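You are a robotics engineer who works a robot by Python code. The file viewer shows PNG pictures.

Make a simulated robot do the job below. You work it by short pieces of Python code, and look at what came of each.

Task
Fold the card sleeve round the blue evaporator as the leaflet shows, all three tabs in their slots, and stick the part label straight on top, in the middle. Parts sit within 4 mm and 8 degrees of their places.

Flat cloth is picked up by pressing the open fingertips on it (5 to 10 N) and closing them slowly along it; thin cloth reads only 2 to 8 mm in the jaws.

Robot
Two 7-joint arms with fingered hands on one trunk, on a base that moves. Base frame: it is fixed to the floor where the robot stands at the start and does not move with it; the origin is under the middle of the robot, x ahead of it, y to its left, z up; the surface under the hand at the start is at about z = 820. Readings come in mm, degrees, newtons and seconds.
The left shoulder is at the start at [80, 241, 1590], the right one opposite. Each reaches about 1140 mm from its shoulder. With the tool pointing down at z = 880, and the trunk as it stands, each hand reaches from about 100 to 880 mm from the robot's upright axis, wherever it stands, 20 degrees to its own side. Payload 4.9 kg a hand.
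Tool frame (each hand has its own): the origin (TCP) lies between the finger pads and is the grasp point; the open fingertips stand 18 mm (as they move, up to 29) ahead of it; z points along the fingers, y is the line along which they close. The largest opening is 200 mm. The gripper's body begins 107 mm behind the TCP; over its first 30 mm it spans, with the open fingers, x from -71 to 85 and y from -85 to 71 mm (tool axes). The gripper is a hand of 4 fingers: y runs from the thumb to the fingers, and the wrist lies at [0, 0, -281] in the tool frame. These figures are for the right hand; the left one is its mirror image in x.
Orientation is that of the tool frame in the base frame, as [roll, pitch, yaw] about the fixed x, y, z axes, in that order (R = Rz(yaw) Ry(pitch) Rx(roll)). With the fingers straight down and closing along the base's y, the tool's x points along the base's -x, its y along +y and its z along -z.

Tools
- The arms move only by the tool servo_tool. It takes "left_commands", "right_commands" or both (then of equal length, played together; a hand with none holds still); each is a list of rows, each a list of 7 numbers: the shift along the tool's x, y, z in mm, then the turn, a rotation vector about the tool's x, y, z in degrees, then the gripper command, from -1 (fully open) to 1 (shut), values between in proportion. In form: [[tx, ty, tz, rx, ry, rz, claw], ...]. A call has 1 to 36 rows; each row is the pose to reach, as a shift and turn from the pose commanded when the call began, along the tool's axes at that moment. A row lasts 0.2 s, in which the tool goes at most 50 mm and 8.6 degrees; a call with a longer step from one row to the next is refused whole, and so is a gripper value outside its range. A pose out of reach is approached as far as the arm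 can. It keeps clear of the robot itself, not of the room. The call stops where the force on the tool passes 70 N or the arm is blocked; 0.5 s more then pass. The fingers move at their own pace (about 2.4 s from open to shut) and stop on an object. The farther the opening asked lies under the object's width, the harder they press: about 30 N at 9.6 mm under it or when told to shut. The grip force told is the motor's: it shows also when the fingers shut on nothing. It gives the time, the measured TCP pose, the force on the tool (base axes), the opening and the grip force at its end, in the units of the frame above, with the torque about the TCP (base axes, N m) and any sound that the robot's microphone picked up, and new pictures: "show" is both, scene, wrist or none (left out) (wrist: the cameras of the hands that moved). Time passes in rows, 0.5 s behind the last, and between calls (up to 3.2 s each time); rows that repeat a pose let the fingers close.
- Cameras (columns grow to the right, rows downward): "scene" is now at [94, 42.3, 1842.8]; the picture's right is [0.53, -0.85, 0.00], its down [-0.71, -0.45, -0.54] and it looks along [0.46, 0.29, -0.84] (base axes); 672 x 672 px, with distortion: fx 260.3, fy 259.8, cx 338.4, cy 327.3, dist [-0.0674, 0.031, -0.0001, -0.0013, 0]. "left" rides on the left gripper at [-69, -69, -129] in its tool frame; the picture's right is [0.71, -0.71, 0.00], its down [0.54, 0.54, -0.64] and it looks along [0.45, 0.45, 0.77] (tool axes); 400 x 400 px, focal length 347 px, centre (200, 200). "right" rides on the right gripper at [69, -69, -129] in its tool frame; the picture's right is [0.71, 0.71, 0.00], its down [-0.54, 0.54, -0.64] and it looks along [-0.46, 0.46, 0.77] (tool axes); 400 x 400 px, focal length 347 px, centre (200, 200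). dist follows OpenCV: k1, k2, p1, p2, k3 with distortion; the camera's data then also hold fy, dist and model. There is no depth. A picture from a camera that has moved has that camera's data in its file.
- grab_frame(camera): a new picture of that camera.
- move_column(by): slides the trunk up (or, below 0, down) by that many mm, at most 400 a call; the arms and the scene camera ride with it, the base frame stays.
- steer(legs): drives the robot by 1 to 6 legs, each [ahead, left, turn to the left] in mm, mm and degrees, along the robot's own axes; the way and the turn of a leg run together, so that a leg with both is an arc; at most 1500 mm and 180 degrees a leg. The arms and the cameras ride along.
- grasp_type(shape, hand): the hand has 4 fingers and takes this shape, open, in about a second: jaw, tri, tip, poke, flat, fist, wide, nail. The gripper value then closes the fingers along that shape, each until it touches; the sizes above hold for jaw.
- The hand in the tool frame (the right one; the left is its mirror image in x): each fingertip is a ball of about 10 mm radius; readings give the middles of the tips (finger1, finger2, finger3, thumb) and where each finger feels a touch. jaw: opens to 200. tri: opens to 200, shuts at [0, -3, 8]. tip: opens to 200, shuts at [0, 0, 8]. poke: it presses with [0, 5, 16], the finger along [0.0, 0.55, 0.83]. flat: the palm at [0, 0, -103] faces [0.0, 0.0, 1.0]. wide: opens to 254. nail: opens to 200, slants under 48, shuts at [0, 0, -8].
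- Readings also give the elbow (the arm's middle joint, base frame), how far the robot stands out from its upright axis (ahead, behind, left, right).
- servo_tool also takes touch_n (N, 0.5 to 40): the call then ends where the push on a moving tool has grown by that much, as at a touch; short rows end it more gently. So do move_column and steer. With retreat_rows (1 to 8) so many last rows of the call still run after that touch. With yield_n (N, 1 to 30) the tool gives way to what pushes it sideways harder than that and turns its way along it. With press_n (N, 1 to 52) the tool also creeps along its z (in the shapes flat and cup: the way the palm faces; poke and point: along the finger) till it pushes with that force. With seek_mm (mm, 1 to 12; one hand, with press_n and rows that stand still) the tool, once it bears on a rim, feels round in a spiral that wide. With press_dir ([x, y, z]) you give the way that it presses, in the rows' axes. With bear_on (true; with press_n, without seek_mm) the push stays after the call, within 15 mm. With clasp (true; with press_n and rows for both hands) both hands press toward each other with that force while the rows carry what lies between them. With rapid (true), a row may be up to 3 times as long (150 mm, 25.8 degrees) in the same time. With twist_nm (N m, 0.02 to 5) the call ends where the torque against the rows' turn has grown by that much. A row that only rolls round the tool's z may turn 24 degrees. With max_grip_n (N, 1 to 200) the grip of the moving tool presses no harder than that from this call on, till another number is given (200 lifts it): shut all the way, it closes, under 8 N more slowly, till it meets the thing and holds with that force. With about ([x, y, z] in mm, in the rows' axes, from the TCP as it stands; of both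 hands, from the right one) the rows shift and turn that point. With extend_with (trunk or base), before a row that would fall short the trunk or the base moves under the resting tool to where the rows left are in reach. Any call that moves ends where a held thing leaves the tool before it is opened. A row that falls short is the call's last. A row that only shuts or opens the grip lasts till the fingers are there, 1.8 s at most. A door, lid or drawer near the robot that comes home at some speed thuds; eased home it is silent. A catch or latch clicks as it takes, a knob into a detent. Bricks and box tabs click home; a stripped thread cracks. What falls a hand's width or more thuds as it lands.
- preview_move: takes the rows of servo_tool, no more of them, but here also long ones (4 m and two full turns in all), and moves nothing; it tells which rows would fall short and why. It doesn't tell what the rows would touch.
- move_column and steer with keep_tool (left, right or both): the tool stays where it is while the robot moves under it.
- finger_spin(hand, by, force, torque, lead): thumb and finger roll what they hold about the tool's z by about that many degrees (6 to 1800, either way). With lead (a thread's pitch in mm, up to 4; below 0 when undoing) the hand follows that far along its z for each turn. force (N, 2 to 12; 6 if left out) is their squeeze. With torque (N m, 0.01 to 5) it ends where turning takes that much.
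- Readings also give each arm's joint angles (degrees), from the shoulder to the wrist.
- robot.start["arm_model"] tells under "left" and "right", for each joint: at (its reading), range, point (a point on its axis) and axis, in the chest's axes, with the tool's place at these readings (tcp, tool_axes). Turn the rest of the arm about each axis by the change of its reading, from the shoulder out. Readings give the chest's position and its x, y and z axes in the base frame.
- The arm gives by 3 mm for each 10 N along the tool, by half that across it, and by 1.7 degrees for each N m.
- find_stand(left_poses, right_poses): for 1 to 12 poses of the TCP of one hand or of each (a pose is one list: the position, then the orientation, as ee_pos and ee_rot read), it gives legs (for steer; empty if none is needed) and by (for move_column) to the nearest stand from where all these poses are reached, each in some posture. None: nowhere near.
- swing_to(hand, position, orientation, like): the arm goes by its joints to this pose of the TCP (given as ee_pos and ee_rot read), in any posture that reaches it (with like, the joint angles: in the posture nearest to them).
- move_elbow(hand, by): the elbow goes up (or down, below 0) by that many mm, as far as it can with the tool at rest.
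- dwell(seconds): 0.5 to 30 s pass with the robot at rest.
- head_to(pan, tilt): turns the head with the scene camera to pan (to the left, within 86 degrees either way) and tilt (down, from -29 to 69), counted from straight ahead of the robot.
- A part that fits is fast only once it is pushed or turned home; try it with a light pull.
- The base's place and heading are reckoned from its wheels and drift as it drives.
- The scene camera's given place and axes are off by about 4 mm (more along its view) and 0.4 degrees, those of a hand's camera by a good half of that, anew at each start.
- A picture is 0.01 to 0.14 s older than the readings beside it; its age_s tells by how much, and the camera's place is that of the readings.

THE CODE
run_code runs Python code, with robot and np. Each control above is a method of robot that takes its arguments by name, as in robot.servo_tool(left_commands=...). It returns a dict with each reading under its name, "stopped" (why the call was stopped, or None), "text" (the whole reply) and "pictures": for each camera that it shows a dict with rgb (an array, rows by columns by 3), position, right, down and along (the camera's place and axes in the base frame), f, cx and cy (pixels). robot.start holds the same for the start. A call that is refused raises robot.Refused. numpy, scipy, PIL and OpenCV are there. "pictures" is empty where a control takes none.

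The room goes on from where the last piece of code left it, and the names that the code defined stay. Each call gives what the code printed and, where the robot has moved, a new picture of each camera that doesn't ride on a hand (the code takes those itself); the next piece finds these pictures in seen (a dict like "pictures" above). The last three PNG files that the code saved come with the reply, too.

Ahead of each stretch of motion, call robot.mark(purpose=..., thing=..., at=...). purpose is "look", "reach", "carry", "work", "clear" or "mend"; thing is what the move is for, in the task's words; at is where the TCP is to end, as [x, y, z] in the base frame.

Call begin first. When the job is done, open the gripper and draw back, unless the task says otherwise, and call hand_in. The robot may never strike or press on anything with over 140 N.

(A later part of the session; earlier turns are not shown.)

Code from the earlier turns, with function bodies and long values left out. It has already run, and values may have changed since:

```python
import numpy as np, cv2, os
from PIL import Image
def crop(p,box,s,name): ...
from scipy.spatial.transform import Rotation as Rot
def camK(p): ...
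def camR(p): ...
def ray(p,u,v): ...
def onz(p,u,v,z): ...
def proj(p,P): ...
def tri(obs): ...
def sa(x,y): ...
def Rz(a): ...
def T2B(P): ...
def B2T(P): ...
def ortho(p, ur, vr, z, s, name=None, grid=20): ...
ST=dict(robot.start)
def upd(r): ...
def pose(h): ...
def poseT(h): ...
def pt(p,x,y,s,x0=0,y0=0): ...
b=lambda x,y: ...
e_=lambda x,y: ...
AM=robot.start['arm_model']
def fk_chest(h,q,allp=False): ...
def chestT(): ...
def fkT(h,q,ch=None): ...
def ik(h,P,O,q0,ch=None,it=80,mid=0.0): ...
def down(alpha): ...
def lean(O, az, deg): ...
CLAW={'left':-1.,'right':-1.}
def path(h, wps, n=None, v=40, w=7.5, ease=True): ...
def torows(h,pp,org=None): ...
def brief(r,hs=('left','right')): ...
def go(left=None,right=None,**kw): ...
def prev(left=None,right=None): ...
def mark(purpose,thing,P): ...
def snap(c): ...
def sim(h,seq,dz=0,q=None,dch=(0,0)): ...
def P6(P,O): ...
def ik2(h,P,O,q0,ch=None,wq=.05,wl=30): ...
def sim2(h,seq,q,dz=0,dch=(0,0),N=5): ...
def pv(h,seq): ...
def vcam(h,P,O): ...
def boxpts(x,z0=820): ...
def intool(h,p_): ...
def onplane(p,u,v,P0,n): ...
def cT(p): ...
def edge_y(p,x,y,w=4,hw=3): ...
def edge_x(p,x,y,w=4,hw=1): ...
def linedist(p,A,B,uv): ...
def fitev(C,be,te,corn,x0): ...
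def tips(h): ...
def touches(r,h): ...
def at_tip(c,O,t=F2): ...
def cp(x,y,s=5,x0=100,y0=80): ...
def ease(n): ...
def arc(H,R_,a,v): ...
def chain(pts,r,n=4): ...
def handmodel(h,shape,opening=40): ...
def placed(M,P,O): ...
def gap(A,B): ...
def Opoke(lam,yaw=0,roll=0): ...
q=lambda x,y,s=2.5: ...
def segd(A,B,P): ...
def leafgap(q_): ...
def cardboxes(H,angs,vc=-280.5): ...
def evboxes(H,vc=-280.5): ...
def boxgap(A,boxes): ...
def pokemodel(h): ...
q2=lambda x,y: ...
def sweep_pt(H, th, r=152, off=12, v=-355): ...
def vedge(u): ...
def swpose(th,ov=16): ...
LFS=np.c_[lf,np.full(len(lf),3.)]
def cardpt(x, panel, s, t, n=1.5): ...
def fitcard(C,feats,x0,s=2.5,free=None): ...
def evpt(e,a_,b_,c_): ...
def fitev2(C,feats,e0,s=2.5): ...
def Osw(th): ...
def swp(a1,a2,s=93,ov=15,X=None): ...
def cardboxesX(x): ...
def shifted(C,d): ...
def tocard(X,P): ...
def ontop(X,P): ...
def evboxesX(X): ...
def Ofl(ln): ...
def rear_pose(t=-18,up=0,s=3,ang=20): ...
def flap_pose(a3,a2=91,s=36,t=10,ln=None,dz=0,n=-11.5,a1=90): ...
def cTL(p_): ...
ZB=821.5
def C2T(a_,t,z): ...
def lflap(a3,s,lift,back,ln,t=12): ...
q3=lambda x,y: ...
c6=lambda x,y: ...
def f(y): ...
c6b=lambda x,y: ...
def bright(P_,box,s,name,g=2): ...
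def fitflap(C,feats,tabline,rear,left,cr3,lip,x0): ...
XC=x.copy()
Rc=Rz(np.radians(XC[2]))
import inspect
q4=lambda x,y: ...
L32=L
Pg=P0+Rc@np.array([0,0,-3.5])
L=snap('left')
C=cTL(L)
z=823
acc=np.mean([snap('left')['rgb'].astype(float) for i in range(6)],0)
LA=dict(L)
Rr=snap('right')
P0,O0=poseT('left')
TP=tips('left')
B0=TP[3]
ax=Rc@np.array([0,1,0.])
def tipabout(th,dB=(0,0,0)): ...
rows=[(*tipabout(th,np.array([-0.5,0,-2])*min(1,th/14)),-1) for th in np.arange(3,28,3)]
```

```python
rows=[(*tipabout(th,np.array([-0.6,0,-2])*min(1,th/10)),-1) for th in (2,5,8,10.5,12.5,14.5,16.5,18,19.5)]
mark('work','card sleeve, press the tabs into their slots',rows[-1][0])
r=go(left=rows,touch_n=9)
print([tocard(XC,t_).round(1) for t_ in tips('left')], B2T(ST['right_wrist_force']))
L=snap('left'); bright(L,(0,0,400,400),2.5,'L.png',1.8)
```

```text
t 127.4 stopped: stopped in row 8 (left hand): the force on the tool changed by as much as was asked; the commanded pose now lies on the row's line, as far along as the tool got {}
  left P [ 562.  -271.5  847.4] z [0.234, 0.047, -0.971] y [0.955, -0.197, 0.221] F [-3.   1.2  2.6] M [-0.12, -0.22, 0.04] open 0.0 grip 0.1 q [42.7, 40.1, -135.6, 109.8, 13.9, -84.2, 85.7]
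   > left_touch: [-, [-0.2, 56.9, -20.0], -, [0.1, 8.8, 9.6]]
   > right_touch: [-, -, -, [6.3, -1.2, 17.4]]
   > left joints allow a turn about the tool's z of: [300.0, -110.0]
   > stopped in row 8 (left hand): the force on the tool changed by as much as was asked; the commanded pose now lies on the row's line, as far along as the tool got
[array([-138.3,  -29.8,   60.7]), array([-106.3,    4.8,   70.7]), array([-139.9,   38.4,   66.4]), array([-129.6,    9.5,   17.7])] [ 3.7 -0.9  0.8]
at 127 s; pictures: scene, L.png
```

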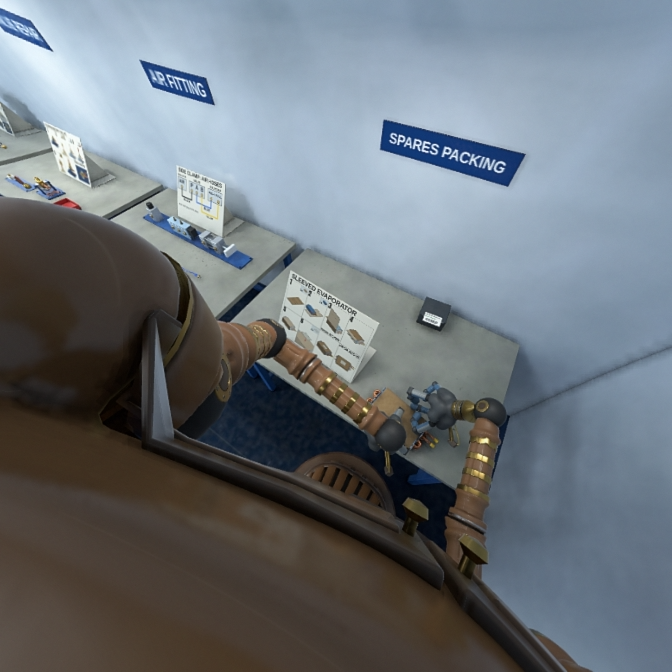

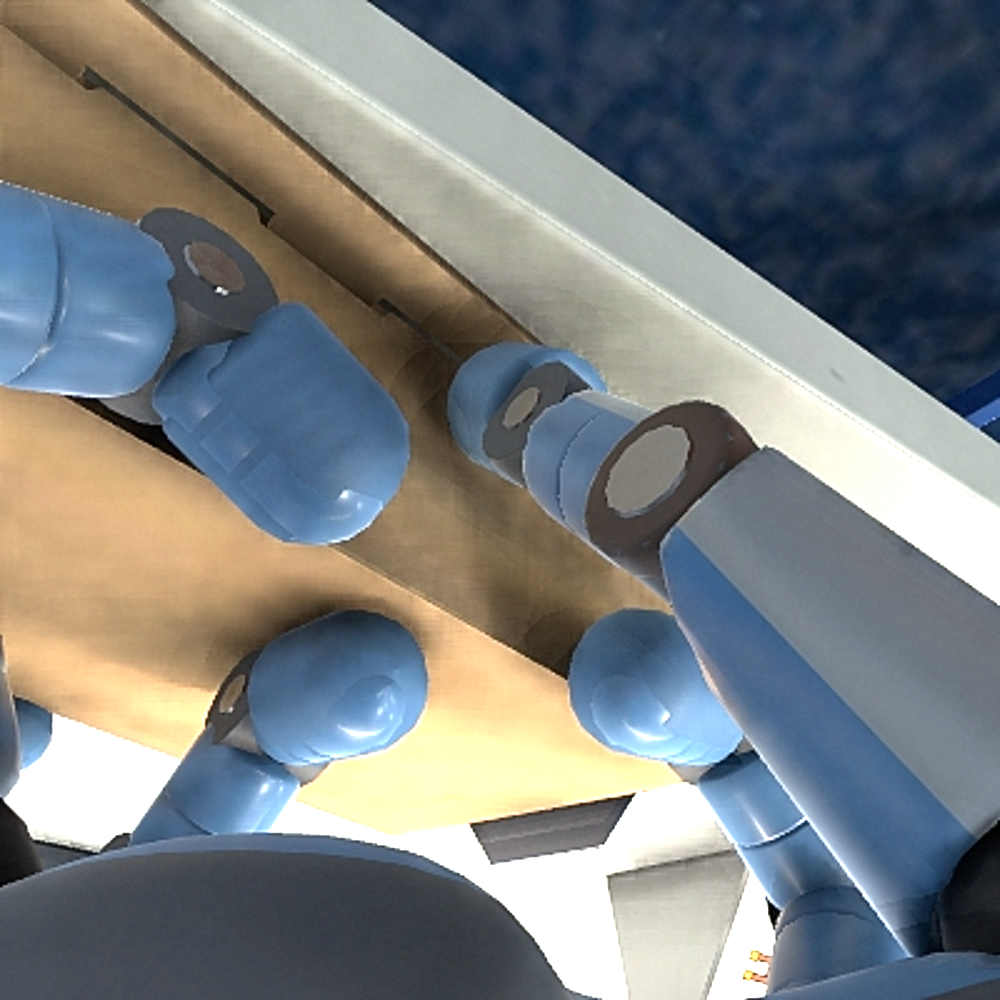

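```python
L34=L
def avg(cam,n=6):
    p=snap(cam); p=dict(p); p['rgb']=np.mean([p['rgb'].astype(float)]+[snap(cam)['rgb'].astype(float) for i in range(n-1)],0).round().astype('u1'); return p
LA34=avg('left'); LA33=LA
def rect(p,name=None,z=823,sr=(-140,-105),tr=(-85,5),s=12,g=2.2):
    C=cTL(p); ss=np.arange(sr[1],sr[0],-1/s); ts=np.arange(tr[1],tr[0],-1/s)
    S_,T_=np.meshgrid(ss,ts,indexing='ij')
    P=np.stack([S_.ravel(),T_.ravel(),np.zeros(S_.size)],1)@Rc.T+[XC[0],XC[1],z]
    Q=(P-C['position'])@camR(C)
    mx=(C['f']*Q[:,0]/Q[:,2]+C['cx']).reshape(S_.shape).astype('f4'); my=(C['f']*Q[:,1]/Q[:,2]+C['cy']).reshape(S_.shape).astype('f4')
    im=cv2.remap(p['rgb'],mx,my,cv2.INTER_CUBIC)
    return np.clip(im.astype(float)*g,0,255).astype('u1'),ss,ts
ims=[]
for p in (L32,LA33,LA34):
    im,ss,ts=rect(p,sr=(-127,-108)); ims.append(im)
    c=tocard(XC,cTL(p)['position']); print(c, np.degrees(np.arctan2(c[2]-1.5,-120-c[0])))
    for t0,t1 in((-72,-50),(-40,-22),(-12,-2)):
        prof=im[:,(ts>t0)&(ts<t1)].mean((1,2))
        print(t0,t1,' '.join('%.1f:%d'%(ss[i],prof[i]) for i in range(60,190,5)))
Image.fromarray(np.vstack(ims)).save('L.png')
```

```text
[-248.   -71.7  110.2] 40.341075285728955
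-72 -50 -113.0:120 -113.4:118 -113.8:116 -114.2:114 -114.7:113 -115.1:112 -115.5:110 -115.9:108 -116.3:106 -116.7:105 -117.2:103 -117.6:101 -118.0:99 -118.4:97 -118.8:96 -119.2:98 -119.7:104 -120.1:83 -120.5:45 -120.9:38 -121.3:41 -121.7:69 -122.2:97 -122.6:93 -123.0:89 -123.4:90
-40 -22 -113.0:104 -113.4:103 -113.8:102 -114.2:101 -114.7:100 -115.1:99 -115.5:102 -115.9:107 -116.3:94 -116.7:59 -117.2:44 -117.6:53 -118.0:59 -118.4:61 -118.8:63 -119.2:63 -119.7:64 -120.1:64 -120.5:67 -120.9:70 -121.3:73 -121.7:75 -122.2:78 -122.6:80 -123.0:82 -123.4:84
-12 -2 -113.0:80 -113.4:79 -113.8:80 -114.2:80 -114.7:80 -115.1:80 -115.5:80 -115.9:81 -116.3:81 -116.7:80 -117.2:79 -117.6:79 -118.0:79 -118.4:79 -118.8:81 -119.2:88 -119.7:84 -120.1:57 -120.5:29 -120.9:22 -121.3:40 -121.7:71 -122.2:83 -122.6:77 -123.0:74 -123.4:74
[-248.7  -71.3  107.8] 39.54862018497897
-72 -50 -113.0:108 -113.4:106 -113.8:105 -114.2:103 -114.7:102 -115.1:101 -115.5:100 -115.9:98 -116.3:96 -116.7:94 -117.2:92 -117.6:91 -118.0:89 -118.4:88 -118.8:94 -119.2:92 -119.7:55 -120.1:26 -120.5:25 -120.9:42 -121.3:81 -121.7:91 -122.2:84 -122.6:84 -123.0:86 -123.4:87
-40 -22 -113.0:96 -113.4:95 -113.8:93 -114.2:92 -114.7:94 -115.1:100 -115.5:88 -115.9:55 -116.3:38 -116.7:45 -117.2:52 -117.6:54 -118.0:56 -118.4:57 -118.8:57 -119.2:57 -119.7:59 -120.1:61 -120.5:64 -120.9:65 -121.3:67 -121.7:69 -122.2:71 -122.6:73 -123.0:75 -123.4:77
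-12 -2 -113.0:57 -113.4:56 -113.8:55 -114.2:55 -114.7:54 -115.1:54 -115.5:52 -115.9:51 -116.3:50 -116.7:49 -117.2:48 -117.6:48 -118.0:46 -118.4:45 -118.8:44 -119.2:41 -119.7:36 -120.1:30 -120.5:30 -120.9:43 -121.3:53 -121.7:52 -122.2:52 -122.6:52 -123.0:54 -123.4:55
[-224.6  -73.   132.2] 51.32090240067256
-72 -50 -113.0:136 -113.4:136 -113.8:135 -114.2:135 -114.7:132 -115.1:130 -115.5:129 -115.9:127 -116.3:125 -116.7:123 -117.2:122 -117.6:120 -118.0:118 -118.4:115 -118.8:113 -119.2:112 -119.7:110 -120.1:110 -120.5:117 -120.9:90 -121.3:51 -121.7:52 -122.2:51 -122.6:95 -123.0:118 -123.4:109
-40 -22 -113.0:108 -113.4:106 -113.8:104 -114.2:102 -114.7:100 -115.1:98 -115.5:96 -115.9:95 -116.3:93 -116.7:92 -117.2:91 -117.6:92 -118.0:96 -118.4:73 -118.8:45 -119.2:49 -119.7:57 -120.1:59 -120.5:62 -120.9:63 -121.3:65 -121.7:67 -122.2:70 -122.6:72 -123.0:74 -123.4:76
-12 -2 -113.0:61 -113.4:59 -113.8:57 -114.2:56 -114.7:55 -115.1:54 -115.5:54 -115.9:54 -116.3:53 -116.7:53 -117.2:51 -117.6:51 -118.0:52 -118.4:52 -118.8:51 -119.2:50 -119.7:49 -120.1:49 -120.5:48 -120.9:47 -121.3:48 -121.7:48 -122.2:47 -122.6:47 -123.0:48 -123.4:49
at 127 s; pictures: L.png
```

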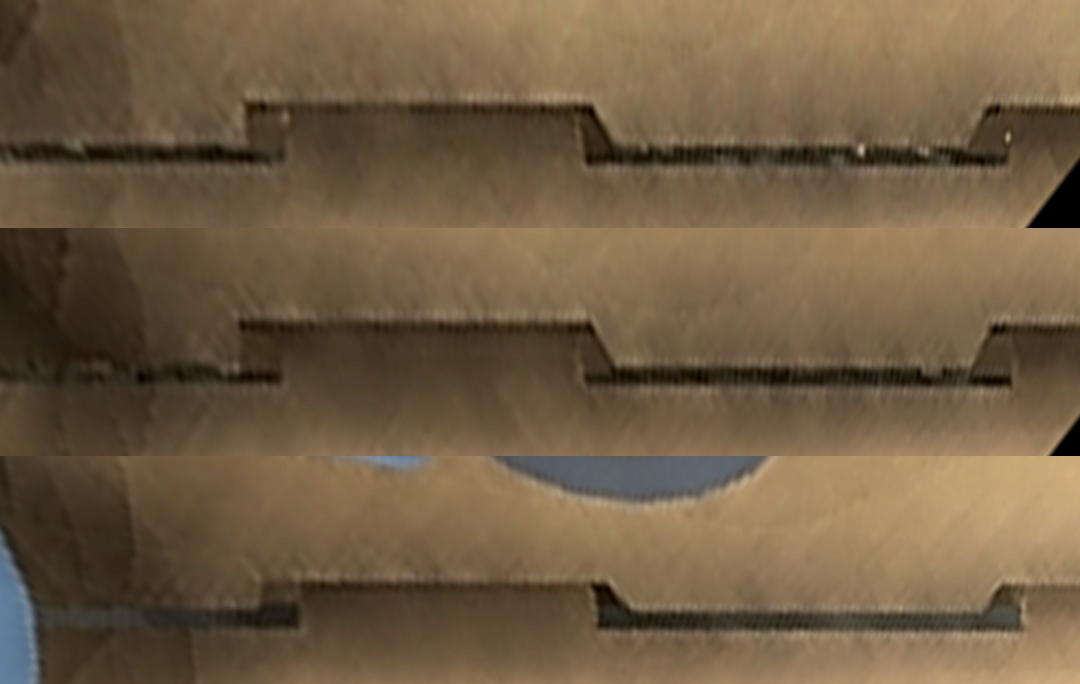

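```python
P0,O0=poseT('left')
rows=[(P0+Rc@np.array([-d_,0,0]),O0,-1) for d_ in (0.3,0.6,0.9,1.2,1.5,1.8,2.0,2.0,2.0)]
mark('work','card sleeve, press the tabs into their slots',rows[-1][0]+[0,0,-3])
r=go(left=rows,press_n=6,press_dir=[float(k) for k in O0.T@np.array([0,0,-1.])])
print([tocard(XC,t_).round(1) for t_ in tips('left')], B2T(ST['right_wrist_force']))
LA35=avg('left',4)
bright(LA35,(0,0,400,400),2.5,'L2.png',1.8)
Image.fromarray(np.vstack([rect(p,sr=(-130,-108))[0] for p in (LA34,LA35)])).save('L.png')
```

```text
t 129.4 stopped: None {'heard': 'click, click, click'}
  left P [ 559.6 -271.   846. ] z [0.232, 0.047, -0.972] y [0.956, -0.197, 0.219] F [-0.1 -1.3  5. ] M [-0.06, -0.17, 0.0] open 0.0 grip 0.0 q [42.8, 40.0, -135.8, 109.6, 13.8, -84.0, 85.8]
   > left_touch: [-, [-1.5, 57.9, -19.3], -, [0.1, 8.0, 9.9]]
   > right_touch: [-, -, -, [6.4, -1.2, 19.6]]
   > left joints allow a turn about the tool's z of: [300.0, -110.0]
   > heard: click, click, click
[array([-140.7,  -29.9,   59.3]), array([-107.5,    4.2,   69.8]), array([-142.3,   38.3,   65. ]), array([-132.1,    9.4,   16.3])] [ 0.7 -0.4 -0.7]
at 129 s; pictures: scene, L2.png, L.png
```

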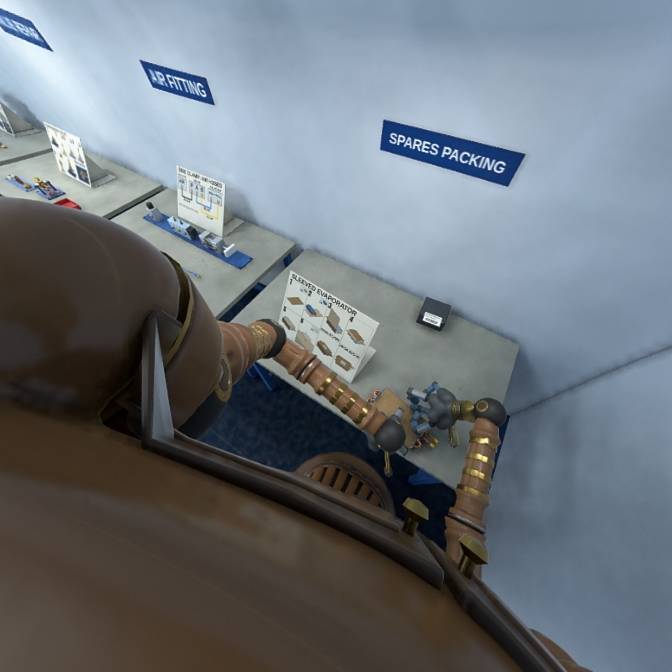

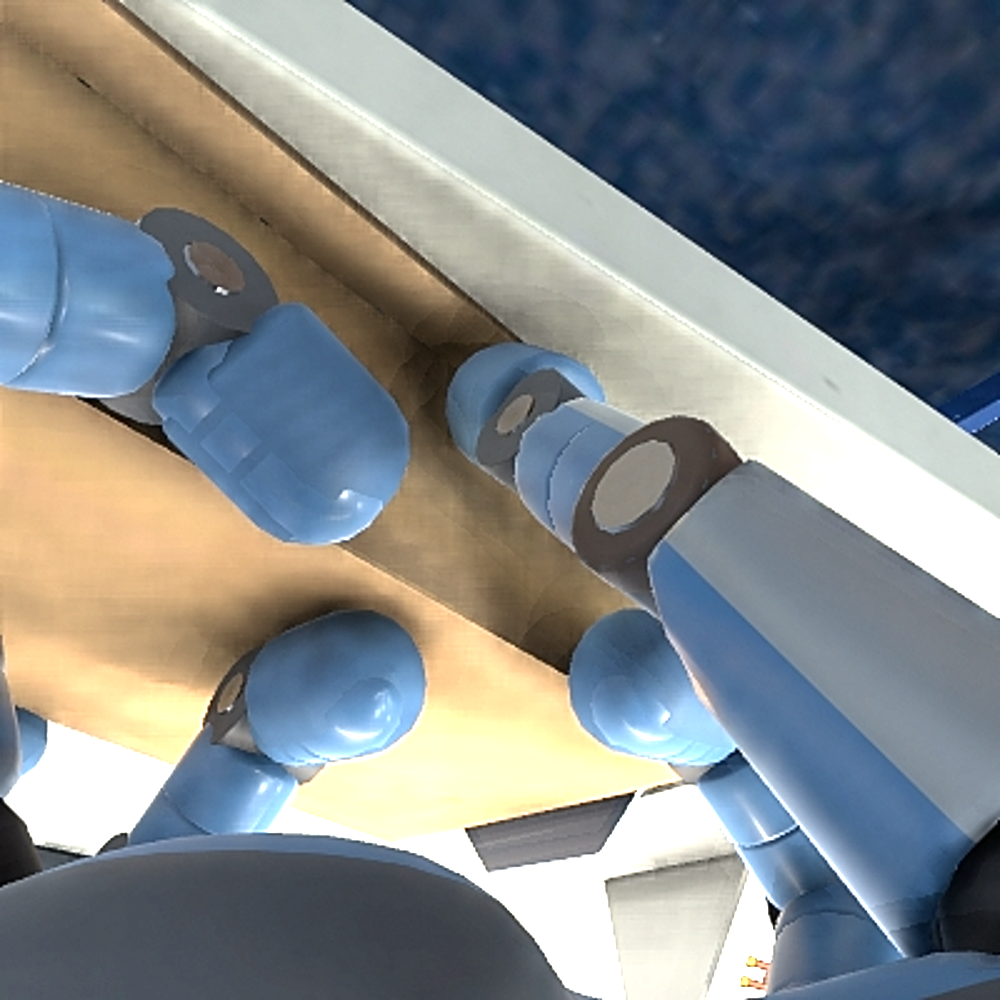

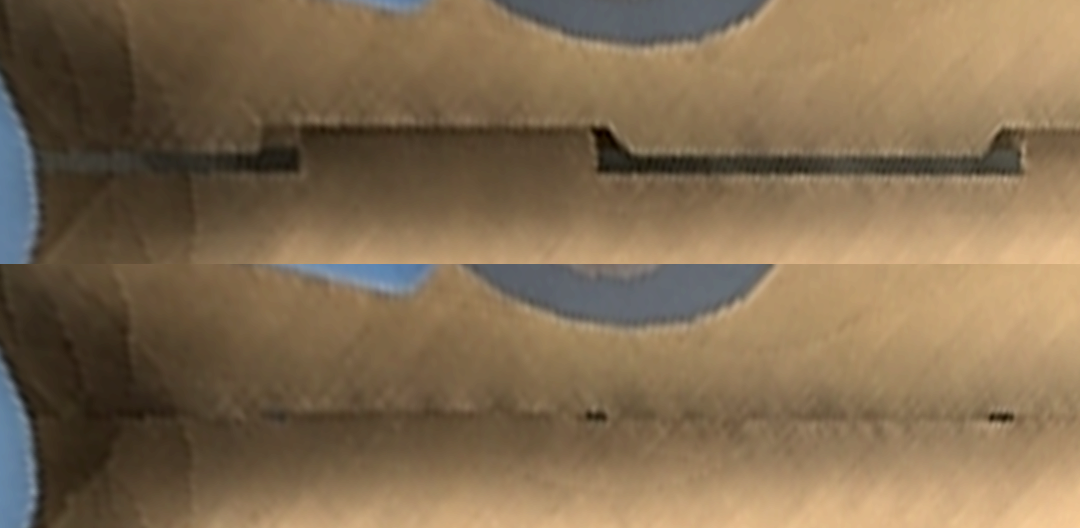

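```python
def Opin(tau,phi=0,roll=0):
    t_,p_=np.radians([tau,phi])
    z=np.array([np.cos(t_)*np.cos(p_),np.cos(t_)*np.sin(p_),-np.sin(t_)]); y=np.array([-np.sin(t_)*np.cos(p_),-np.sin(t_)*np.sin(p_),-np.cos(t_)])
    return np.c_[np.cross(y,z),y,z]@Rot.from_euler('z',roll,degrees=True).as_matrix()
PR,OR_=poseT('right'); PL,OL=poseT('left')
print(np.degrees(Rot.from_matrix(OR_.T@Opin(25)).as_rotvec()))
print(LFS[:3], LFS.shape)
m=robot.start['arm_model']['right']
print({k:(v if k!='joints' else [(j['at'],j['range']) for j in v]) for k,v in m.items()} if isinstance(m,dict) else m)
S=avg('scene',4); crop(S,(400,280,470,350),12,'S.png')
```

```text
[ 78.  -24.9 -95.8]
[[662.9 -78.9 832.    3. ]
 [662.9 -58.9 832.    3. ]
 [662.9 -38.9 832.    3. ]] (150, 4)
{'at': [3.13, 16.04, -30.13, 100.68, 8.78, -114.3, -60.34], 'range': [[-107.0, 107.0], [-66.0, 124.0], [-147.0, 147.0], [2.0, 147.0], [-164.0, 164.0], [-115.0, 115.0], [-172.0, 172.0]], 'point': [[76.1, -245.0, 110.0], [76.4, -244.7, -0.3], [113.7, -246.5, -129.1], [236.2, -231.6, -419.8], [358.5, -169.2, -402.0], [580.4, -43.0, -285.3], [580.7, -42.7, -355.3]], 'axis': [[0.0023, 0.0024, -1.0], [-0.0546, -0.9985, -0.0025], [0.2781, -0.0128, -0.9605], [0.4342, -0.8903, 0.1376], [0.7904, 0.4497, 0.4159], [0.495, -0.8689, -0.0013], [0.0036, 0.0035, -1.0]], 'slides': [False, False, False, False, False, False, False], 'tcp': [581.4, -42.0, -566.0], 'tool_axes': [[-1.0, -0.0002, -0.0036], [-0.0002, 1.0, 0.0035], [0.0036, 0.0035, -1.0]]}
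at 129 s; pictures: S.png
```

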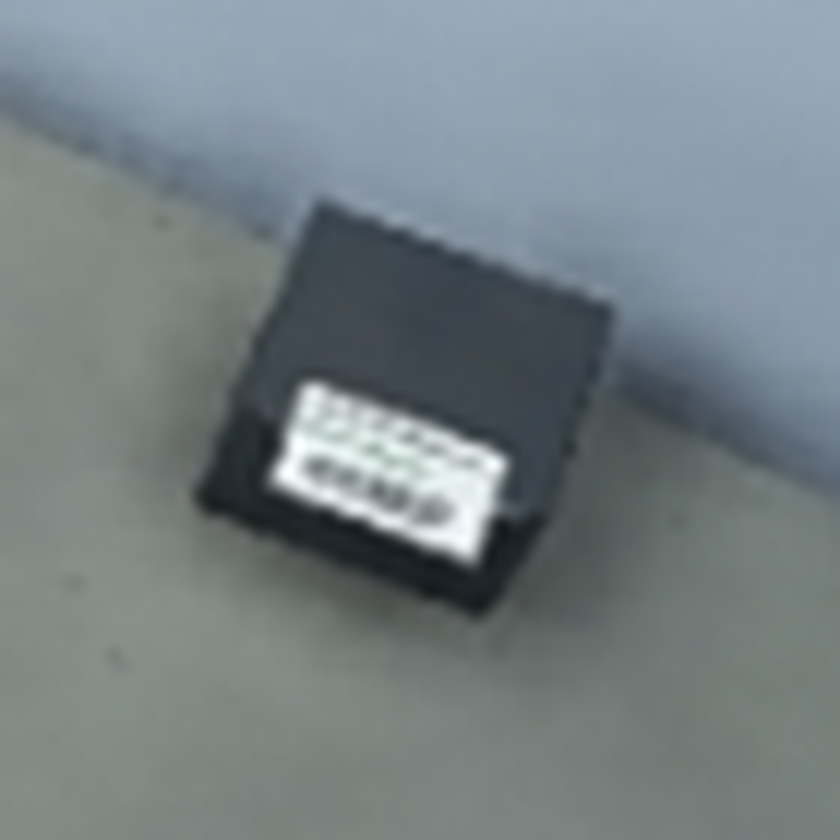

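```python
qR=np.array(ST['right_joint angles'],float)
def follow(h,rows,q0=None,ch=None,show=True):
    q_=np.array(ST[h+'_joint angles'] if q0 is None else q0,float); out=[]
    for P,O,*_ in rows:
        q_,e_=ik(h,np.array(P,float),O,q_,ch); out.append((q_.copy(),e_))
    if show:
        for i in sorted(set(list(range(0,len(rows),4))+[len(rows)-1])):
            print(i,out[i][0].round(0),round(out[i][1],1),'elbow',fkT(h,out[i][0],ch)[2][3].round(0))
    return out
print(fkT('right',qR)[0],PR)
for phi in (0,15):
    print('phi',phi)
    rows=path('right',[(PR+[8,0,12],OR_,-1),((760,-330,990),Rot.from_matrix(OR_).as_matrix()@Rot.from_rotvec(0.45*Rot.from_matrix(OR_.T@Opin(25,phi)).as_rotvec()).as_matrix(),-1),((960,-250,950),Opin(20,phi),-1),((1058,-243,899),Opin(10,phi),-1)])
    o_=follow('right',rows); r_=prev(right=rows)
    print('to place'); 
    seq=[((1058,-243,899),Opin(10,phi)),((1000,-250,950),Opin(15,phi)),((800,-280,960),Opin(25,phi-5)),((610,-290,905),Opin(35,phi-11.6))]
    follow('right',seq,o_[-1][0])
```

```text
[ 687.6 -330.5  890.2] [ 689.9 -329.8  889.2]
phi 0
0 [-13.  -7.   7. 101.  37. -91. -84.] 0.0 elbow [ 289. -536. 1140.]
4 [-18.  -5.   4. 113.  18. -94. -91.] 0.0 elbow [ 300. -531. 1140.]
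8 [ -24.   -6.    0.  117.   -2.  -88. -104.] 0.0 elbow [ 292. -531. 1140.]
12 [ -30.   -5.   -3.  110.  -23.  -72. -112.] 0.0 elbow [ 296. -527. 1140.]
16 [ -32.    0.   -5.   91.  -46.  -50. -112.] 0.0 elbow [ 333. -503. 1142.]
20 [-29.  14.  -5.  57. -92. -32. -77.] 0.0 elbow [ 427. -452. 1166.]
22 [ -26.   27.  -12.   30. -113.  -38.  -47.] 0.0 elbow [ 510. -416. 1209.]
23 rows: right hand would fall short: row 17, 18, 19, 20, 21, 22, 23 (row 17: the arm would meet the other arm; short by 21.0 mm and 6.0 degrees; another posture of the arm reaches the last pose; with extend_with the robot looks for a place from which the rows are in reach)
right fingertips at the last pose, as now bent (base frame): [[1046.0, 159.0, 907.0], [1027.0, 187.0, 874.0], [1018.0, 221.0, 907.0], [1074.0, 208.0, 899.0]]
to place
0 [ -26.   27.  -12.   30. -113.  -38.  -47.] 0.0 elbow [ 510. -416. 1209.]
3 [-43. -21. -19. 103. -62. -73. -93.] 0.0 elbow [ 201. -604. 1157.]
phi 15
0 [-13.  -7.   7. 101.  37. -91. -84.] 0.0 elbow [ 289. -536. 1140.]
4 [-17.  -6.   5. 112.  21. -92. -95.] 0.0 elbow [ 294. -533. 1140.]
8 [ -23.   -8.    2.  118.    5.  -85. -110.] 0.0 elbow [ 278. -539. 1141.]
12 [ -28.   -9.    0.  114.  -10.  -67. -123.] 0.0 elbow [ 270. -544. 1141.]
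16 [ -30.   -6.    0.   99.  -25.  -42. -133.] 0.0 elbow [ 297. -530. 1140.]
20 [ -30.    4.    4.   75.  -58.  -13. -120.] 0.0 elbow [ 365. -493. 1146.]
23 [ -14.   21.  -18.   40. -139.  -23.  -29.] 0.0 elbow [ 488. -467. 1187.]
24 rows: every row is in reach
right fingertips at the last pose, as now bent (base frame): [[1059.0, 155.0, 907.0], [1033.0, 177.0, 874.0], [1016.0, 208.0, 907.0], [1073.0, 210.0, 899.0]]
to place
0 [ -14.   21.  -18.   40. -139.  -23.  -29.] 0.0 elbow [ 488. -467. 1187.]
3 [ -45.  -28.  -13.  108.  -60.  -56. -104.] 0.0 elbow [ 170. -645. 1174.]
at 129 s; pictures: scene
```

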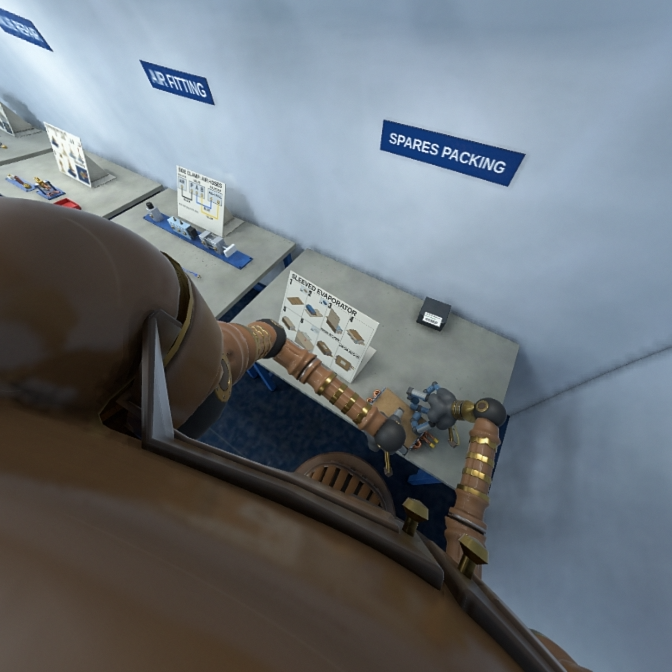

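```python
def fromcard(s_,t_,z_,x=None):
    x=XC if x is None else x
    return Rz(np.radians(x[2]))@np.array([s_,t_,z_],float)+[x[0],x[1],ZB]
def Olab(tau,phi,yaw):
    # label frame yawed by yaw, tilted far edge down by tau; tool turned by phi about the label's normal
    return Rz(np.radians(yaw))@Rot.from_euler('y',tau,degrees=True).as_matrix()@Opin(0,phi)
MRt=handmodel('right','tip',4); MLp=pokemodel('left')
res=[]
qL=np.array(ST['left_joint angles'],float)
Bp=fromcard(-44,12,57+16)
for phi in (0,15):
    Op=Olab(35,phi,XC[2]); Pp=fromcard(-68,0,57+23)-Op@[0,0,8]
    A_=placed(MRt,Pp,Op)
    for al in range(-60,200,15):
      for az in (-150,-135,-120,-105,-90,-75):
        for dg in (20,30,40):
            O=lean(down(al),az,dg); P=Bp-O@[0,-.7,8.4]
            M_=placed(MLp,P,O)
            g1=gap(M_[6:],A_)[0]; g2=gap(M_,LFS)[0]; low=(M_[8:,2]-M_[8:,3]).min()-890
            if g1>12 and g2>40 and low>0:
                res.append((phi,al,az,dg,g1,g2,round(low,1)))
print(len(res))
out=[]
for phi,al,az,dg,g1,g2,low in res:
    O=lean(down(al),az,dg); P=Bp-O@[0,-.7,8.4]
    q_=qL.copy()
    for w_ in (.25,.5,.75,1):
        Ow=OL@Rot.from_rotvec(w_*Rot.from_matrix(OL.T@O).as_rotvec()).as_matrix()
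        q_,e_=ik('left',PL+(P-PL)*w_,Ow,q_,it=30)
    rg=np.array(AM['left']['range']); mg=np.minimum(q_-rg[:,0],rg[:,1]-q_).min()
    out.append((phi,al,az,dg,g1,g2,low,round(e_,1),round(mg),round(np.degrees(Rot.from_matrix(OL.T@O).magnitude())),q_.round(0).tolist()))
for o in sorted([o for o in out if o[7]<1 and o[8]>8],key=lambda o:-min(o[4],30)+o[9]*.1)[:30]: print(o)
```

```text
19
(15, 75, -135, 30, np.float64(18.4), np.float64(67.2), np.float64(0.3), np.float64(0.0), 33, 42, [44.0, 49.0, -114.0, 93.0, 77.0, -67.0, 39.0])
(15, 75, -150, 30, np.float64(18.1), np.float64(84.7), np.float64(5.0), np.float64(0.0), 38, 43, [39.0, 47.0, -108.0, 88.0, 76.0, -77.0, 40.0])
(0, 60, -150, 30, np.float64(17.9), np.float64(84.9), np.float64(0.3), np.float64(0.0), 35, 47, [36.0, 51.0, -112.0, 88.0, 81.0, -71.0, 26.0])
(0, -30, -150, 40, np.float64(23.2), np.float64(53.2), np.float64(3.6), np.float64(0.0), 20, 116, [25.0, 66.0, -127.0, 80.0, 118.0, -55.0, -80.0])
(15, 60, -150, 30, np.float64(15.2), np.float64(84.9), np.float64(0.3), np.float64(0.0), 35, 47, [36.0, 51.0, -112.0, 88.0, 81.0, -71.0, 26.0])
(0, 75, -150, 30, np.float64(14.4), np.float64(84.7), np.float64(5.0), np.float64(0.0), 38, 43, [39.0, 47.0, -108.0, 88.0, 76.0, -77.0, 40.0])
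(0, 75, -135, 30, np.float64(14.1), np.float64(67.2), np.float64(0.3), np.float64(0.0), 33, 42, [44.0, 49.0, -114.0, 93.0, 77.0, -67.0, 39.0])
(15, 90, -150, 30, np.float64(14.3), np.float64(84.5), np.float64(0.2), np.float64(0.0), 33, 45, [41.0, 42.0, -104.0, 88.0, 72.0, -82.0, 53.0])
(15, 90, -135, 30, np.float64(14.1), np.float64(67.0), np.float64(5.0), np.float64(0.0), 37, 44, [47.0, 44.0, -110.0, 93.0, 72.0, -73.0, 52.0])
(15, 150, -150, 30, np.float64(17.7), np.float64(84.0), np.float64(0.2), np.float64(0.0), 15, 83, [44.0, 23.0, -85.0, 89.0, 52.0, -100.0, 104.0])
(0, 150, -150, 30, np.float64(17.4), np.float64(84.0), np.float64(0.2), np.float64(0.0), 15, 83, [44.0, 23.0, -85.0, 89.0, 52.0, -100.0, 104.0])
(15, -30, -150, 40, np.float64(20.7), np.float64(53.2), np.float64(3.6), np.float64(0.0), 20, 116, [25.0, 66.0, -127.0, 80.0, 118.0, -55.0, -80.0])
(15, 90, -120, 30, np.float64(13.1), np.float64(69.5), np.float64(0.3), np.float64(0.0), 30, 43, [52.0, 47.0, -117.0, 98.0, 70.0, -62.0, 53.0])
(15, -15, -135, 30, np.float64(17.5), np.float64(68.1), np.float64(11.8), np.float64(0.0), 10, 99, [23.0, 75.0, -137.0, 93.0, 109.0, -33.0, -53.0])
(15, 165, -150, 30, np.float64(17.0), np.float64(84.0), np.float64(5.0), np.float64(0.0), 12, 95, [42.0, 19.0, -80.0, 89.0, 47.0, -103.0, 116.0])
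(15, 165, -135, 30, np.float64(16.7), np.float64(66.8), np.float64(0.2), np.float64(0.0), 18, 96, [57.0, 18.0, -91.0, 93.0, 48.0, -97.0, 113.0])
(0, -30, -150, 30, np.float64(17.5), np.float64(73.9), np.float64(11.8), np.float64(0.0), 13, 113, [20.0, 73.0, -134.0, 89.0, 111.0, -43.0, -67.0])
(15, -15, -150, 30, np.float64(15.9), np.float64(85.4), np.float64(5.5), np.float64(0.0), 16, 100, [23.0, 71.0, -131.0, 89.0, 107.0, -46.0, -51.0])
(15, -30, -150, 30, np.float64(14.5), np.float64(73.9), np.float64(11.8), np.float64(0.0), 13, 113, [20.0, 73.0, -134.0, 89.0, 111.0, -43.0, -67.0])
at 129 s; pictures: none, as the robot has not moved
```

```python
PR,OR_=poseT('right'); PL,OL=poseT('left')
def slerp(Oa,Ob,w_): return Oa@Rot.from_rotvec(w_*Rot.from_matrix(Oa.T@Ob).as_rotvec()).as_matrix()
OLs=lean(down(65),-120,22); PLs=np.array([585,-110,1025.])
Omid=slerp(OR_,Opin(25,10),0.5); Pmid=np.array([790,-325,995.])
lw=[(PL+Rc@[-5,0,9],OL,-1),(PL+Rc@[-10,6,70],slerp(OL,OLs,.2),-1),(PLs,OLs,-1)]
rw=[(PR+Rc@[7,0,9],OR_,-1),(Pmid,Omid,-1)]
lrows=path('left',lw,n=13); rrows=path('right',rw,n=13)
r_=prev(left=lrows,right=rrows)
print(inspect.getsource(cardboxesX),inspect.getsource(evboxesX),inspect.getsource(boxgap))
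MRp=pokemodel('right')
for (a_,b_) in zip(lrows,rrows):
    A_=placed(MLp,a_[0],a_[1]); B_=placed(MRp,b_[0],b_[1])
    print(a_[0].round(0),b_[0].round(0),gap(A_,B_)[0],gap(A_,LFS)[0])
Bo=placed(handmodel('right','tip',200),Pmid,Omid); print('open',gap(Bo,A_),gap(Bo,LFS),(Bo[:,2]-Bo[:,3]).min())
o_=follow('left',lrows)
```

```text
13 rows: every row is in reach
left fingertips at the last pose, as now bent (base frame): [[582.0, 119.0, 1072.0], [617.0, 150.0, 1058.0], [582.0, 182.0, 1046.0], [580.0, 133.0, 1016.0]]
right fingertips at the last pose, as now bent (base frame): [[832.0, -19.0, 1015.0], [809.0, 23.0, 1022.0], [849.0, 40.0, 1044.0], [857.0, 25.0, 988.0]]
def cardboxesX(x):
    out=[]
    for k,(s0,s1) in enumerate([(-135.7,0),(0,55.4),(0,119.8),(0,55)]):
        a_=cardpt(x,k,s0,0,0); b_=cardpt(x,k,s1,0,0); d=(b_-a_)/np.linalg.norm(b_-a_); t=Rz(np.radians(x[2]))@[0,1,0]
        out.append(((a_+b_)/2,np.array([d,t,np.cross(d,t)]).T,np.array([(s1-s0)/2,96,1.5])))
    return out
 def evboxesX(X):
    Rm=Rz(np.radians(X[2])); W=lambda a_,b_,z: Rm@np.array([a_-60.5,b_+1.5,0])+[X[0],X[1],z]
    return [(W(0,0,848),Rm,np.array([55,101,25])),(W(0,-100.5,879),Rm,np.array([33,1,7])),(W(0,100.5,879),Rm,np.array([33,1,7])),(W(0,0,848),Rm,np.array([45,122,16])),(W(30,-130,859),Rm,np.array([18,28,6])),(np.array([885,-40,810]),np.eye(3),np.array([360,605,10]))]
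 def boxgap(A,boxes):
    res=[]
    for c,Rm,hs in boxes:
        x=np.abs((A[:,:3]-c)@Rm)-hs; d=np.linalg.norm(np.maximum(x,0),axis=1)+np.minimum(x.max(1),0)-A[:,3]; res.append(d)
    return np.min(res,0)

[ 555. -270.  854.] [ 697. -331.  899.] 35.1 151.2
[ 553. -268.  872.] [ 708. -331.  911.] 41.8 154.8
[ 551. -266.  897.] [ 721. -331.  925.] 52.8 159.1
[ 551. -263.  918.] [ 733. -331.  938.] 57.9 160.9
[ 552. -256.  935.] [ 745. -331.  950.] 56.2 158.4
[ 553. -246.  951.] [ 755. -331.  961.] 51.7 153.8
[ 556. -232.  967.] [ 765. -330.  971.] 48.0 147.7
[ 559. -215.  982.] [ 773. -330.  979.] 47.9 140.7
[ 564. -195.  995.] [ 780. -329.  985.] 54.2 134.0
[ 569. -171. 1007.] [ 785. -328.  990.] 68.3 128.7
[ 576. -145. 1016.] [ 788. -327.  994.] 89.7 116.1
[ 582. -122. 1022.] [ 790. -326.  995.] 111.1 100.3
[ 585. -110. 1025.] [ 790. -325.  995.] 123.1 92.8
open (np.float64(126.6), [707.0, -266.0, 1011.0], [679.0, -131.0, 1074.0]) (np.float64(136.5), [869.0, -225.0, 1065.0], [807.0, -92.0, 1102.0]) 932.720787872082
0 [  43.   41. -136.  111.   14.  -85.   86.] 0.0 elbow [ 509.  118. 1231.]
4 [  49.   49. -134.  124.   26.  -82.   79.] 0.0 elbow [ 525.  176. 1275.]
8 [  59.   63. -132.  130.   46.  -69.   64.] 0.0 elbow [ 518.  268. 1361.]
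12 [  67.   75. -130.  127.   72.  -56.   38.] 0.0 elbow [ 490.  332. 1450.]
at 129 s; pictures: scene
```

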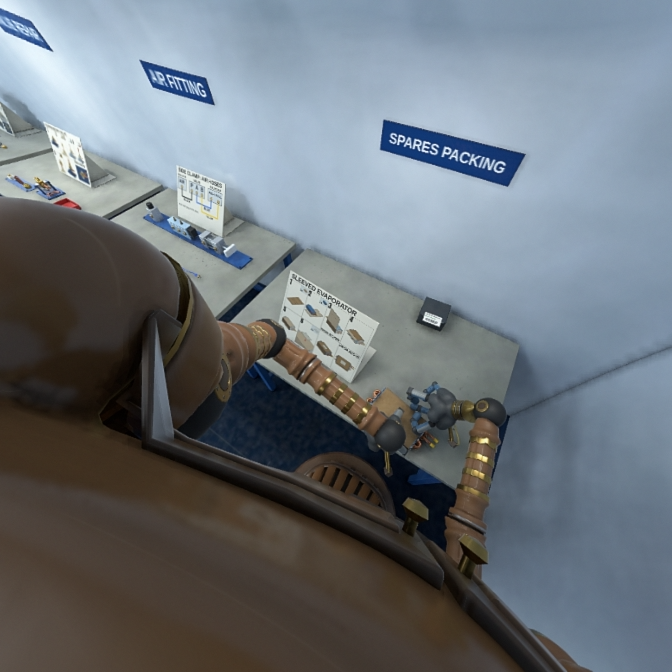

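```python
XC=np.array([*XC[:3],90,90,90.])
bx=cardboxesX(XC)+evboxesX(XC)
print([round(boxgap(placed(MLp,a_[0],a_[1]),bx).min(),1) for a_ in lrows])
print([round(boxgap(placed(MRp,a_[0],a_[1]),bx).min(),1) for a_ in rrows])
mark('clear','card sleeve',Pmid)
r=go(left=lrows,right=rrows)
La=avg('left',3); Ra=avg('right',3)
Image.fromarray(np.hstack([cv2.resize(p['rgb'],None,fx=2,fy=2,interpolation=cv2.INTER_CUBIC) for p in (La,Ra)])).save('LR.png')
S=avg('scene',3); crop(S,(340,360,480,480),7,'S.png')
```

```text
[np.float64(5.5), np.float64(8.0), np.float64(13.1), np.float64(28.1), np.float64(43.4), np.float64(58.9), np.float64(74.1), np.float64(88.3), np.float64(101.2), np.float64(112.9), np.float64(125.3), np.float64(137.3), np.float64(144.1)]
[np.float64(8.0), np.float64(23.8), np.float64(42.8), np.float64(60.8), np.float64(74.5), np.float64(84.4), np.float64(94.1), np.float64(102.9), np.float64(110.6), np.float64(116.2), np.float64(119.8), np.float64(121.3), np.float64(121.4)]
t 133.2 stopped: None {}
  left P [ 585.2 -111.2 1021.7] z [-0.187, -0.324, -0.927] y [0.904, -0.425, -0.034] F [-0.2  0.2  0.2] M [0.02, -0.01, -0.02] open 0.0 grip 0.0 q [67.3, 73.6, -129.6, 127.2, 70.3, -58.0, 38.9]
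  right P [ 789.3 -323.8  995.2] z [0.447, 0.147, -0.882] y [-0.677, 0.7, -0.226] F [-0.  -0.9  0.7] M [0.03, -0.0, -0.03] open 0.1 grip 0.0 q [-23.4, -6.2, 0.1, 116.3, -2.7, -81.8, -113.4]
   > left joints allow a turn about the tool's z of: [220.0, -160.0]
   > right joints allow a turn about the tool's z of: [290.0, -60.0]
at 133 s; pictures: scene, LR.png, S.png
```

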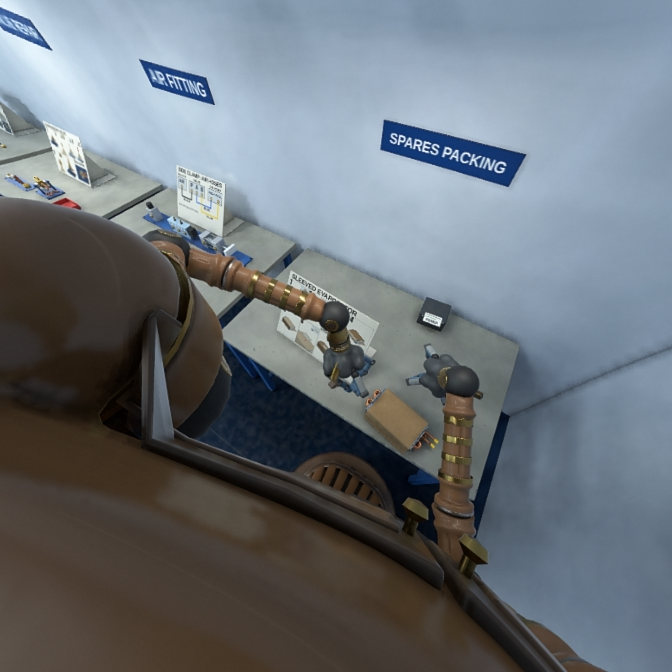

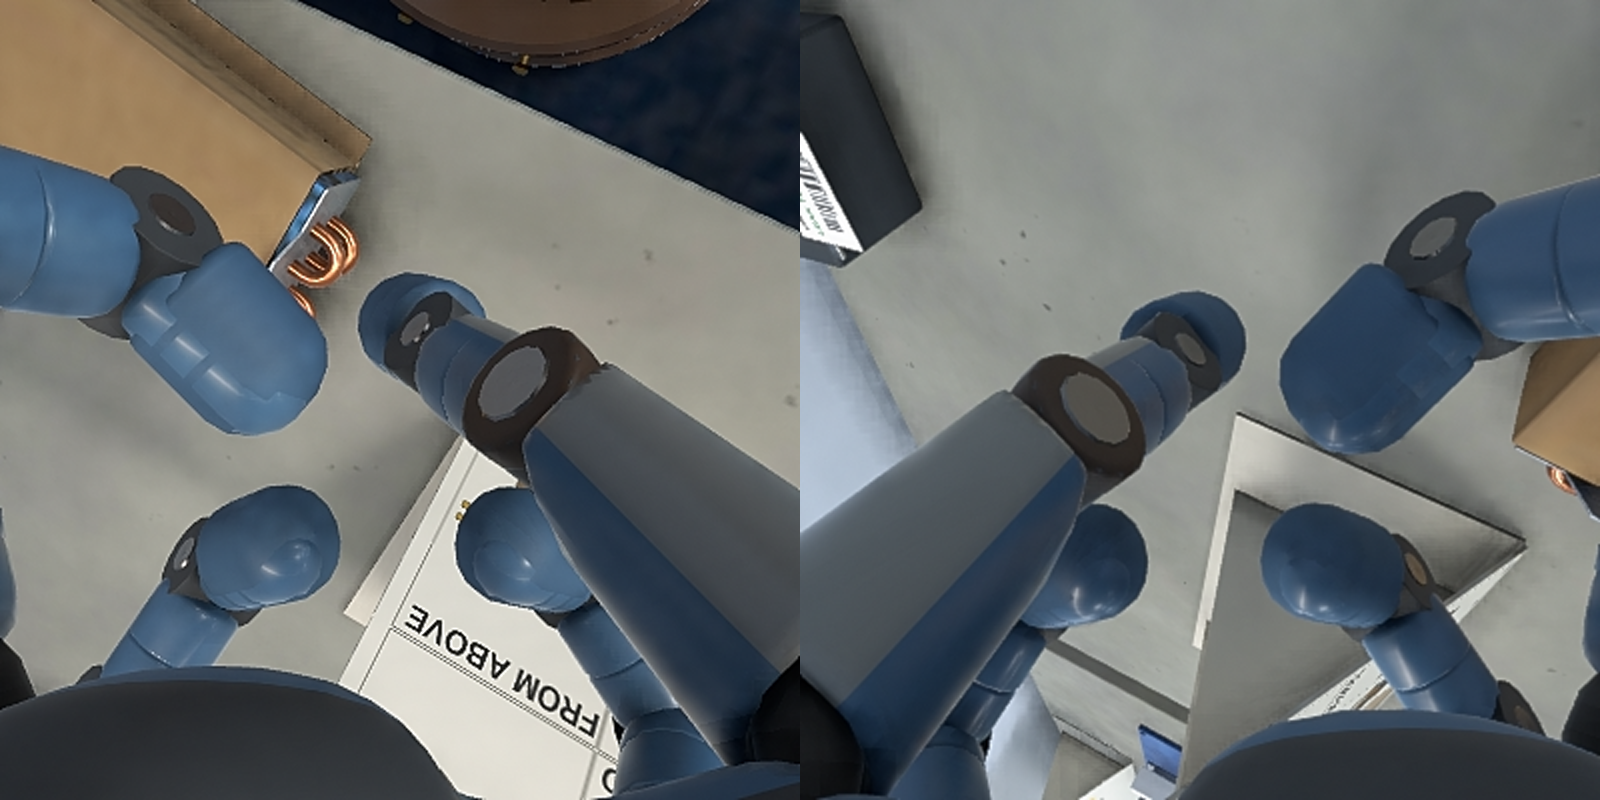

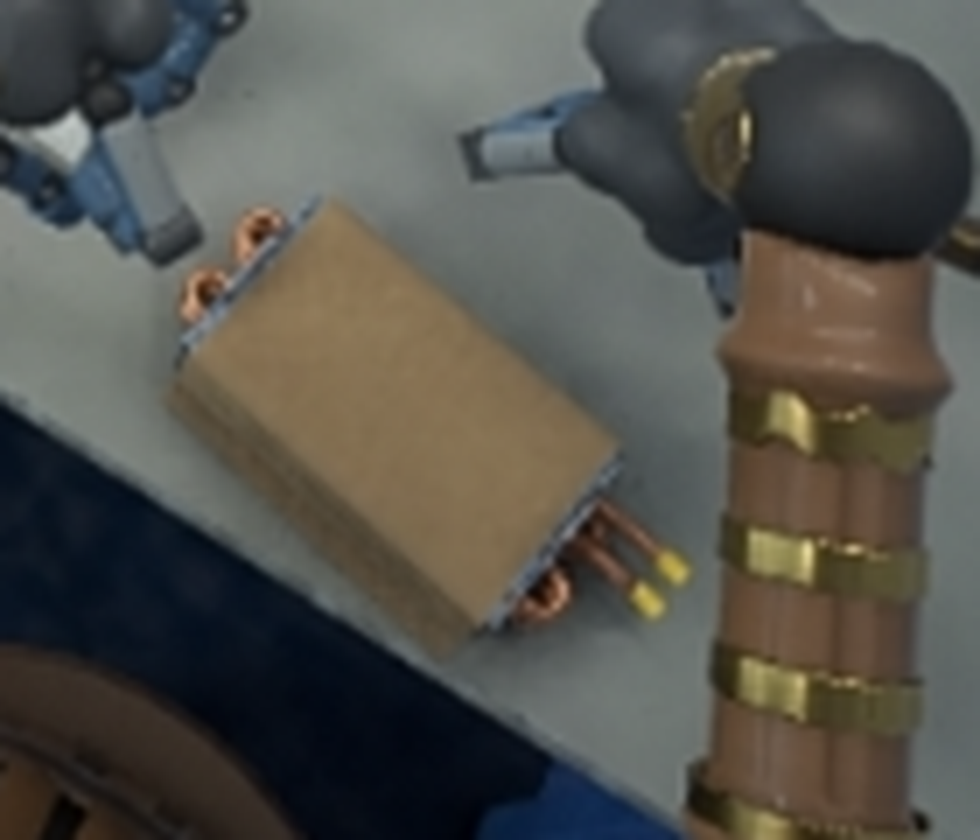

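```python
bright(Ra,(0,0,100,150),7,'R.png',1.3)
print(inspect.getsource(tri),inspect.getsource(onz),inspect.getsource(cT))
Cs=cT(S); Cr=cT(Ra)
s12=lambda x,y:(400+x/12-0.46,280+y/12-0.46)
for nm,k in dict(FL=(303,378),FR=(512,452),NR=(476,566),NL=(268,482),boxFL=(318,200),boxFR=(620,305),boxNR=(548,515),boxNL=(240,410)).items(): print(nm,onz(Cs,*s12(*k),899).round(1))
print('base',onz(Cs,*s12(192,505),820),onz(Cs,*s12(483,620),820))
```

```text
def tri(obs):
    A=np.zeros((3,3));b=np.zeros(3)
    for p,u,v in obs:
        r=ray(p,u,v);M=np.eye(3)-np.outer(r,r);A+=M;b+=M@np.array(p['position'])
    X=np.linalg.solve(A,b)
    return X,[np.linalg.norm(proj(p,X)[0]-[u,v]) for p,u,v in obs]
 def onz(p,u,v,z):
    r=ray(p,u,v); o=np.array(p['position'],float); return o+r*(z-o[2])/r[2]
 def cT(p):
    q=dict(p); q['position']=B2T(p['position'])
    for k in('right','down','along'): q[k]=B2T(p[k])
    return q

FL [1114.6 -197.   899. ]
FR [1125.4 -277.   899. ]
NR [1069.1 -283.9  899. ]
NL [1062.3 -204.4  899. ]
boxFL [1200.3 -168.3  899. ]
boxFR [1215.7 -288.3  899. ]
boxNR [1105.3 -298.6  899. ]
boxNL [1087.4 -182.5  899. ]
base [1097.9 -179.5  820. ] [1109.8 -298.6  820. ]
at 133 s; pictures: R.png
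```

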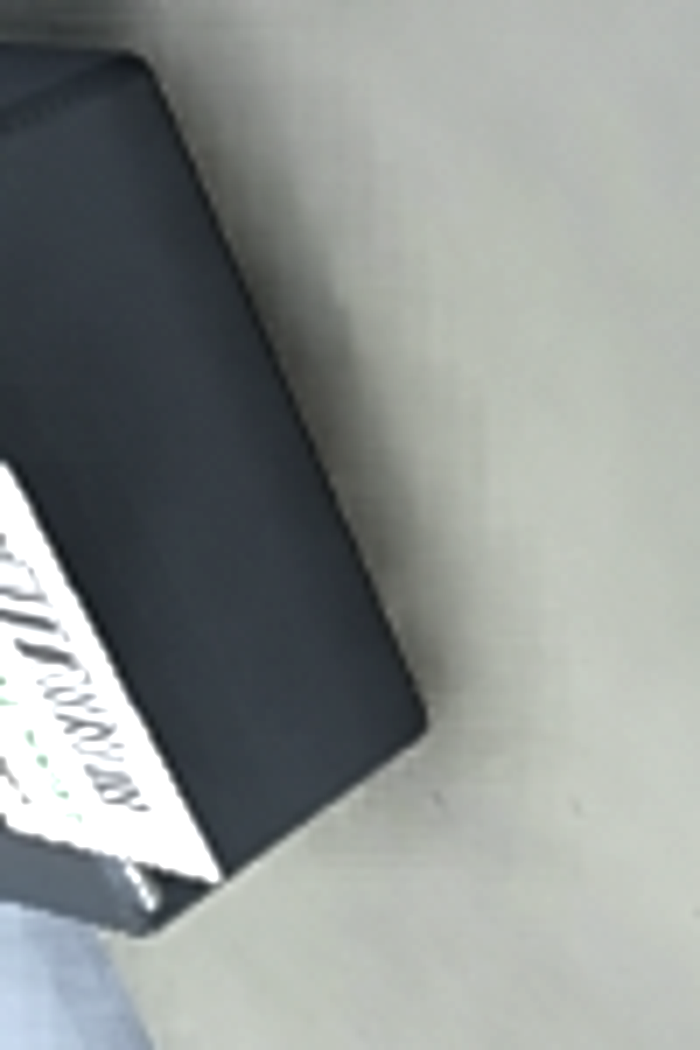

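```python
r7=lambda x,y:(x/7-0.43,y/7-0.43)
print('NL',tri([(Cs,*s12(268,482)),(Cr,*r7(222,882))]))
print('FL',tri([(Cs,*s12(303,378)),(Cr,*r7(5,828))]))
print('box bottom',onz(Cr,*r7(432,730),820),onz(Cr,*r7(145,50),820))
for z in (895,900,905): print(z,'NL',onz(Cr,*r7(222,882),z),'FL',onz(Cr,*r7(5,828),z),'near edge',onz(Cr,*r7(3,463),z),'box corner',onz(Cr,*r7(145,940),z))
r=upd(robot.grasp_type(shape='tip',hand='right')) if False else None
print(CLAW)
```

```text
NL (array([1061.9, -202.8,  894.9]), [np.float64(0.7266461136623126), np.float64(3.1690490924400385)])
FL (array([1116.2, -195.3,  893.8]), [np.float64(0.5626690753421573), np.float64(2.4576321131300043)])
box bottom [1089.4 -178.7  820. ] [1100.9 -298.1  820. ]
895 NL [1056.8 -203.4  895. ] FL [1109.9 -197.   895. ] near edge [1064.1 -273.2  895. ] box corner [1085.4 -181.7  895. ]
900 NL [1048.9 -209.3  900. ] FL [1100.7 -203.1  900. ] near edge [1056.  -277.4  900. ] box corner [1076.8 -188.2  900. ]
905 NL [1041.  -215.2  905. ] FL [1091.5 -209.1  905. ] near edge [1047.9 -281.6  905. ] box corner [1068.2 -194.6  905. ]
{'left': -1.0, 'right': -1.0}
at 133 s; pictures: none, as the robot has not moved
```

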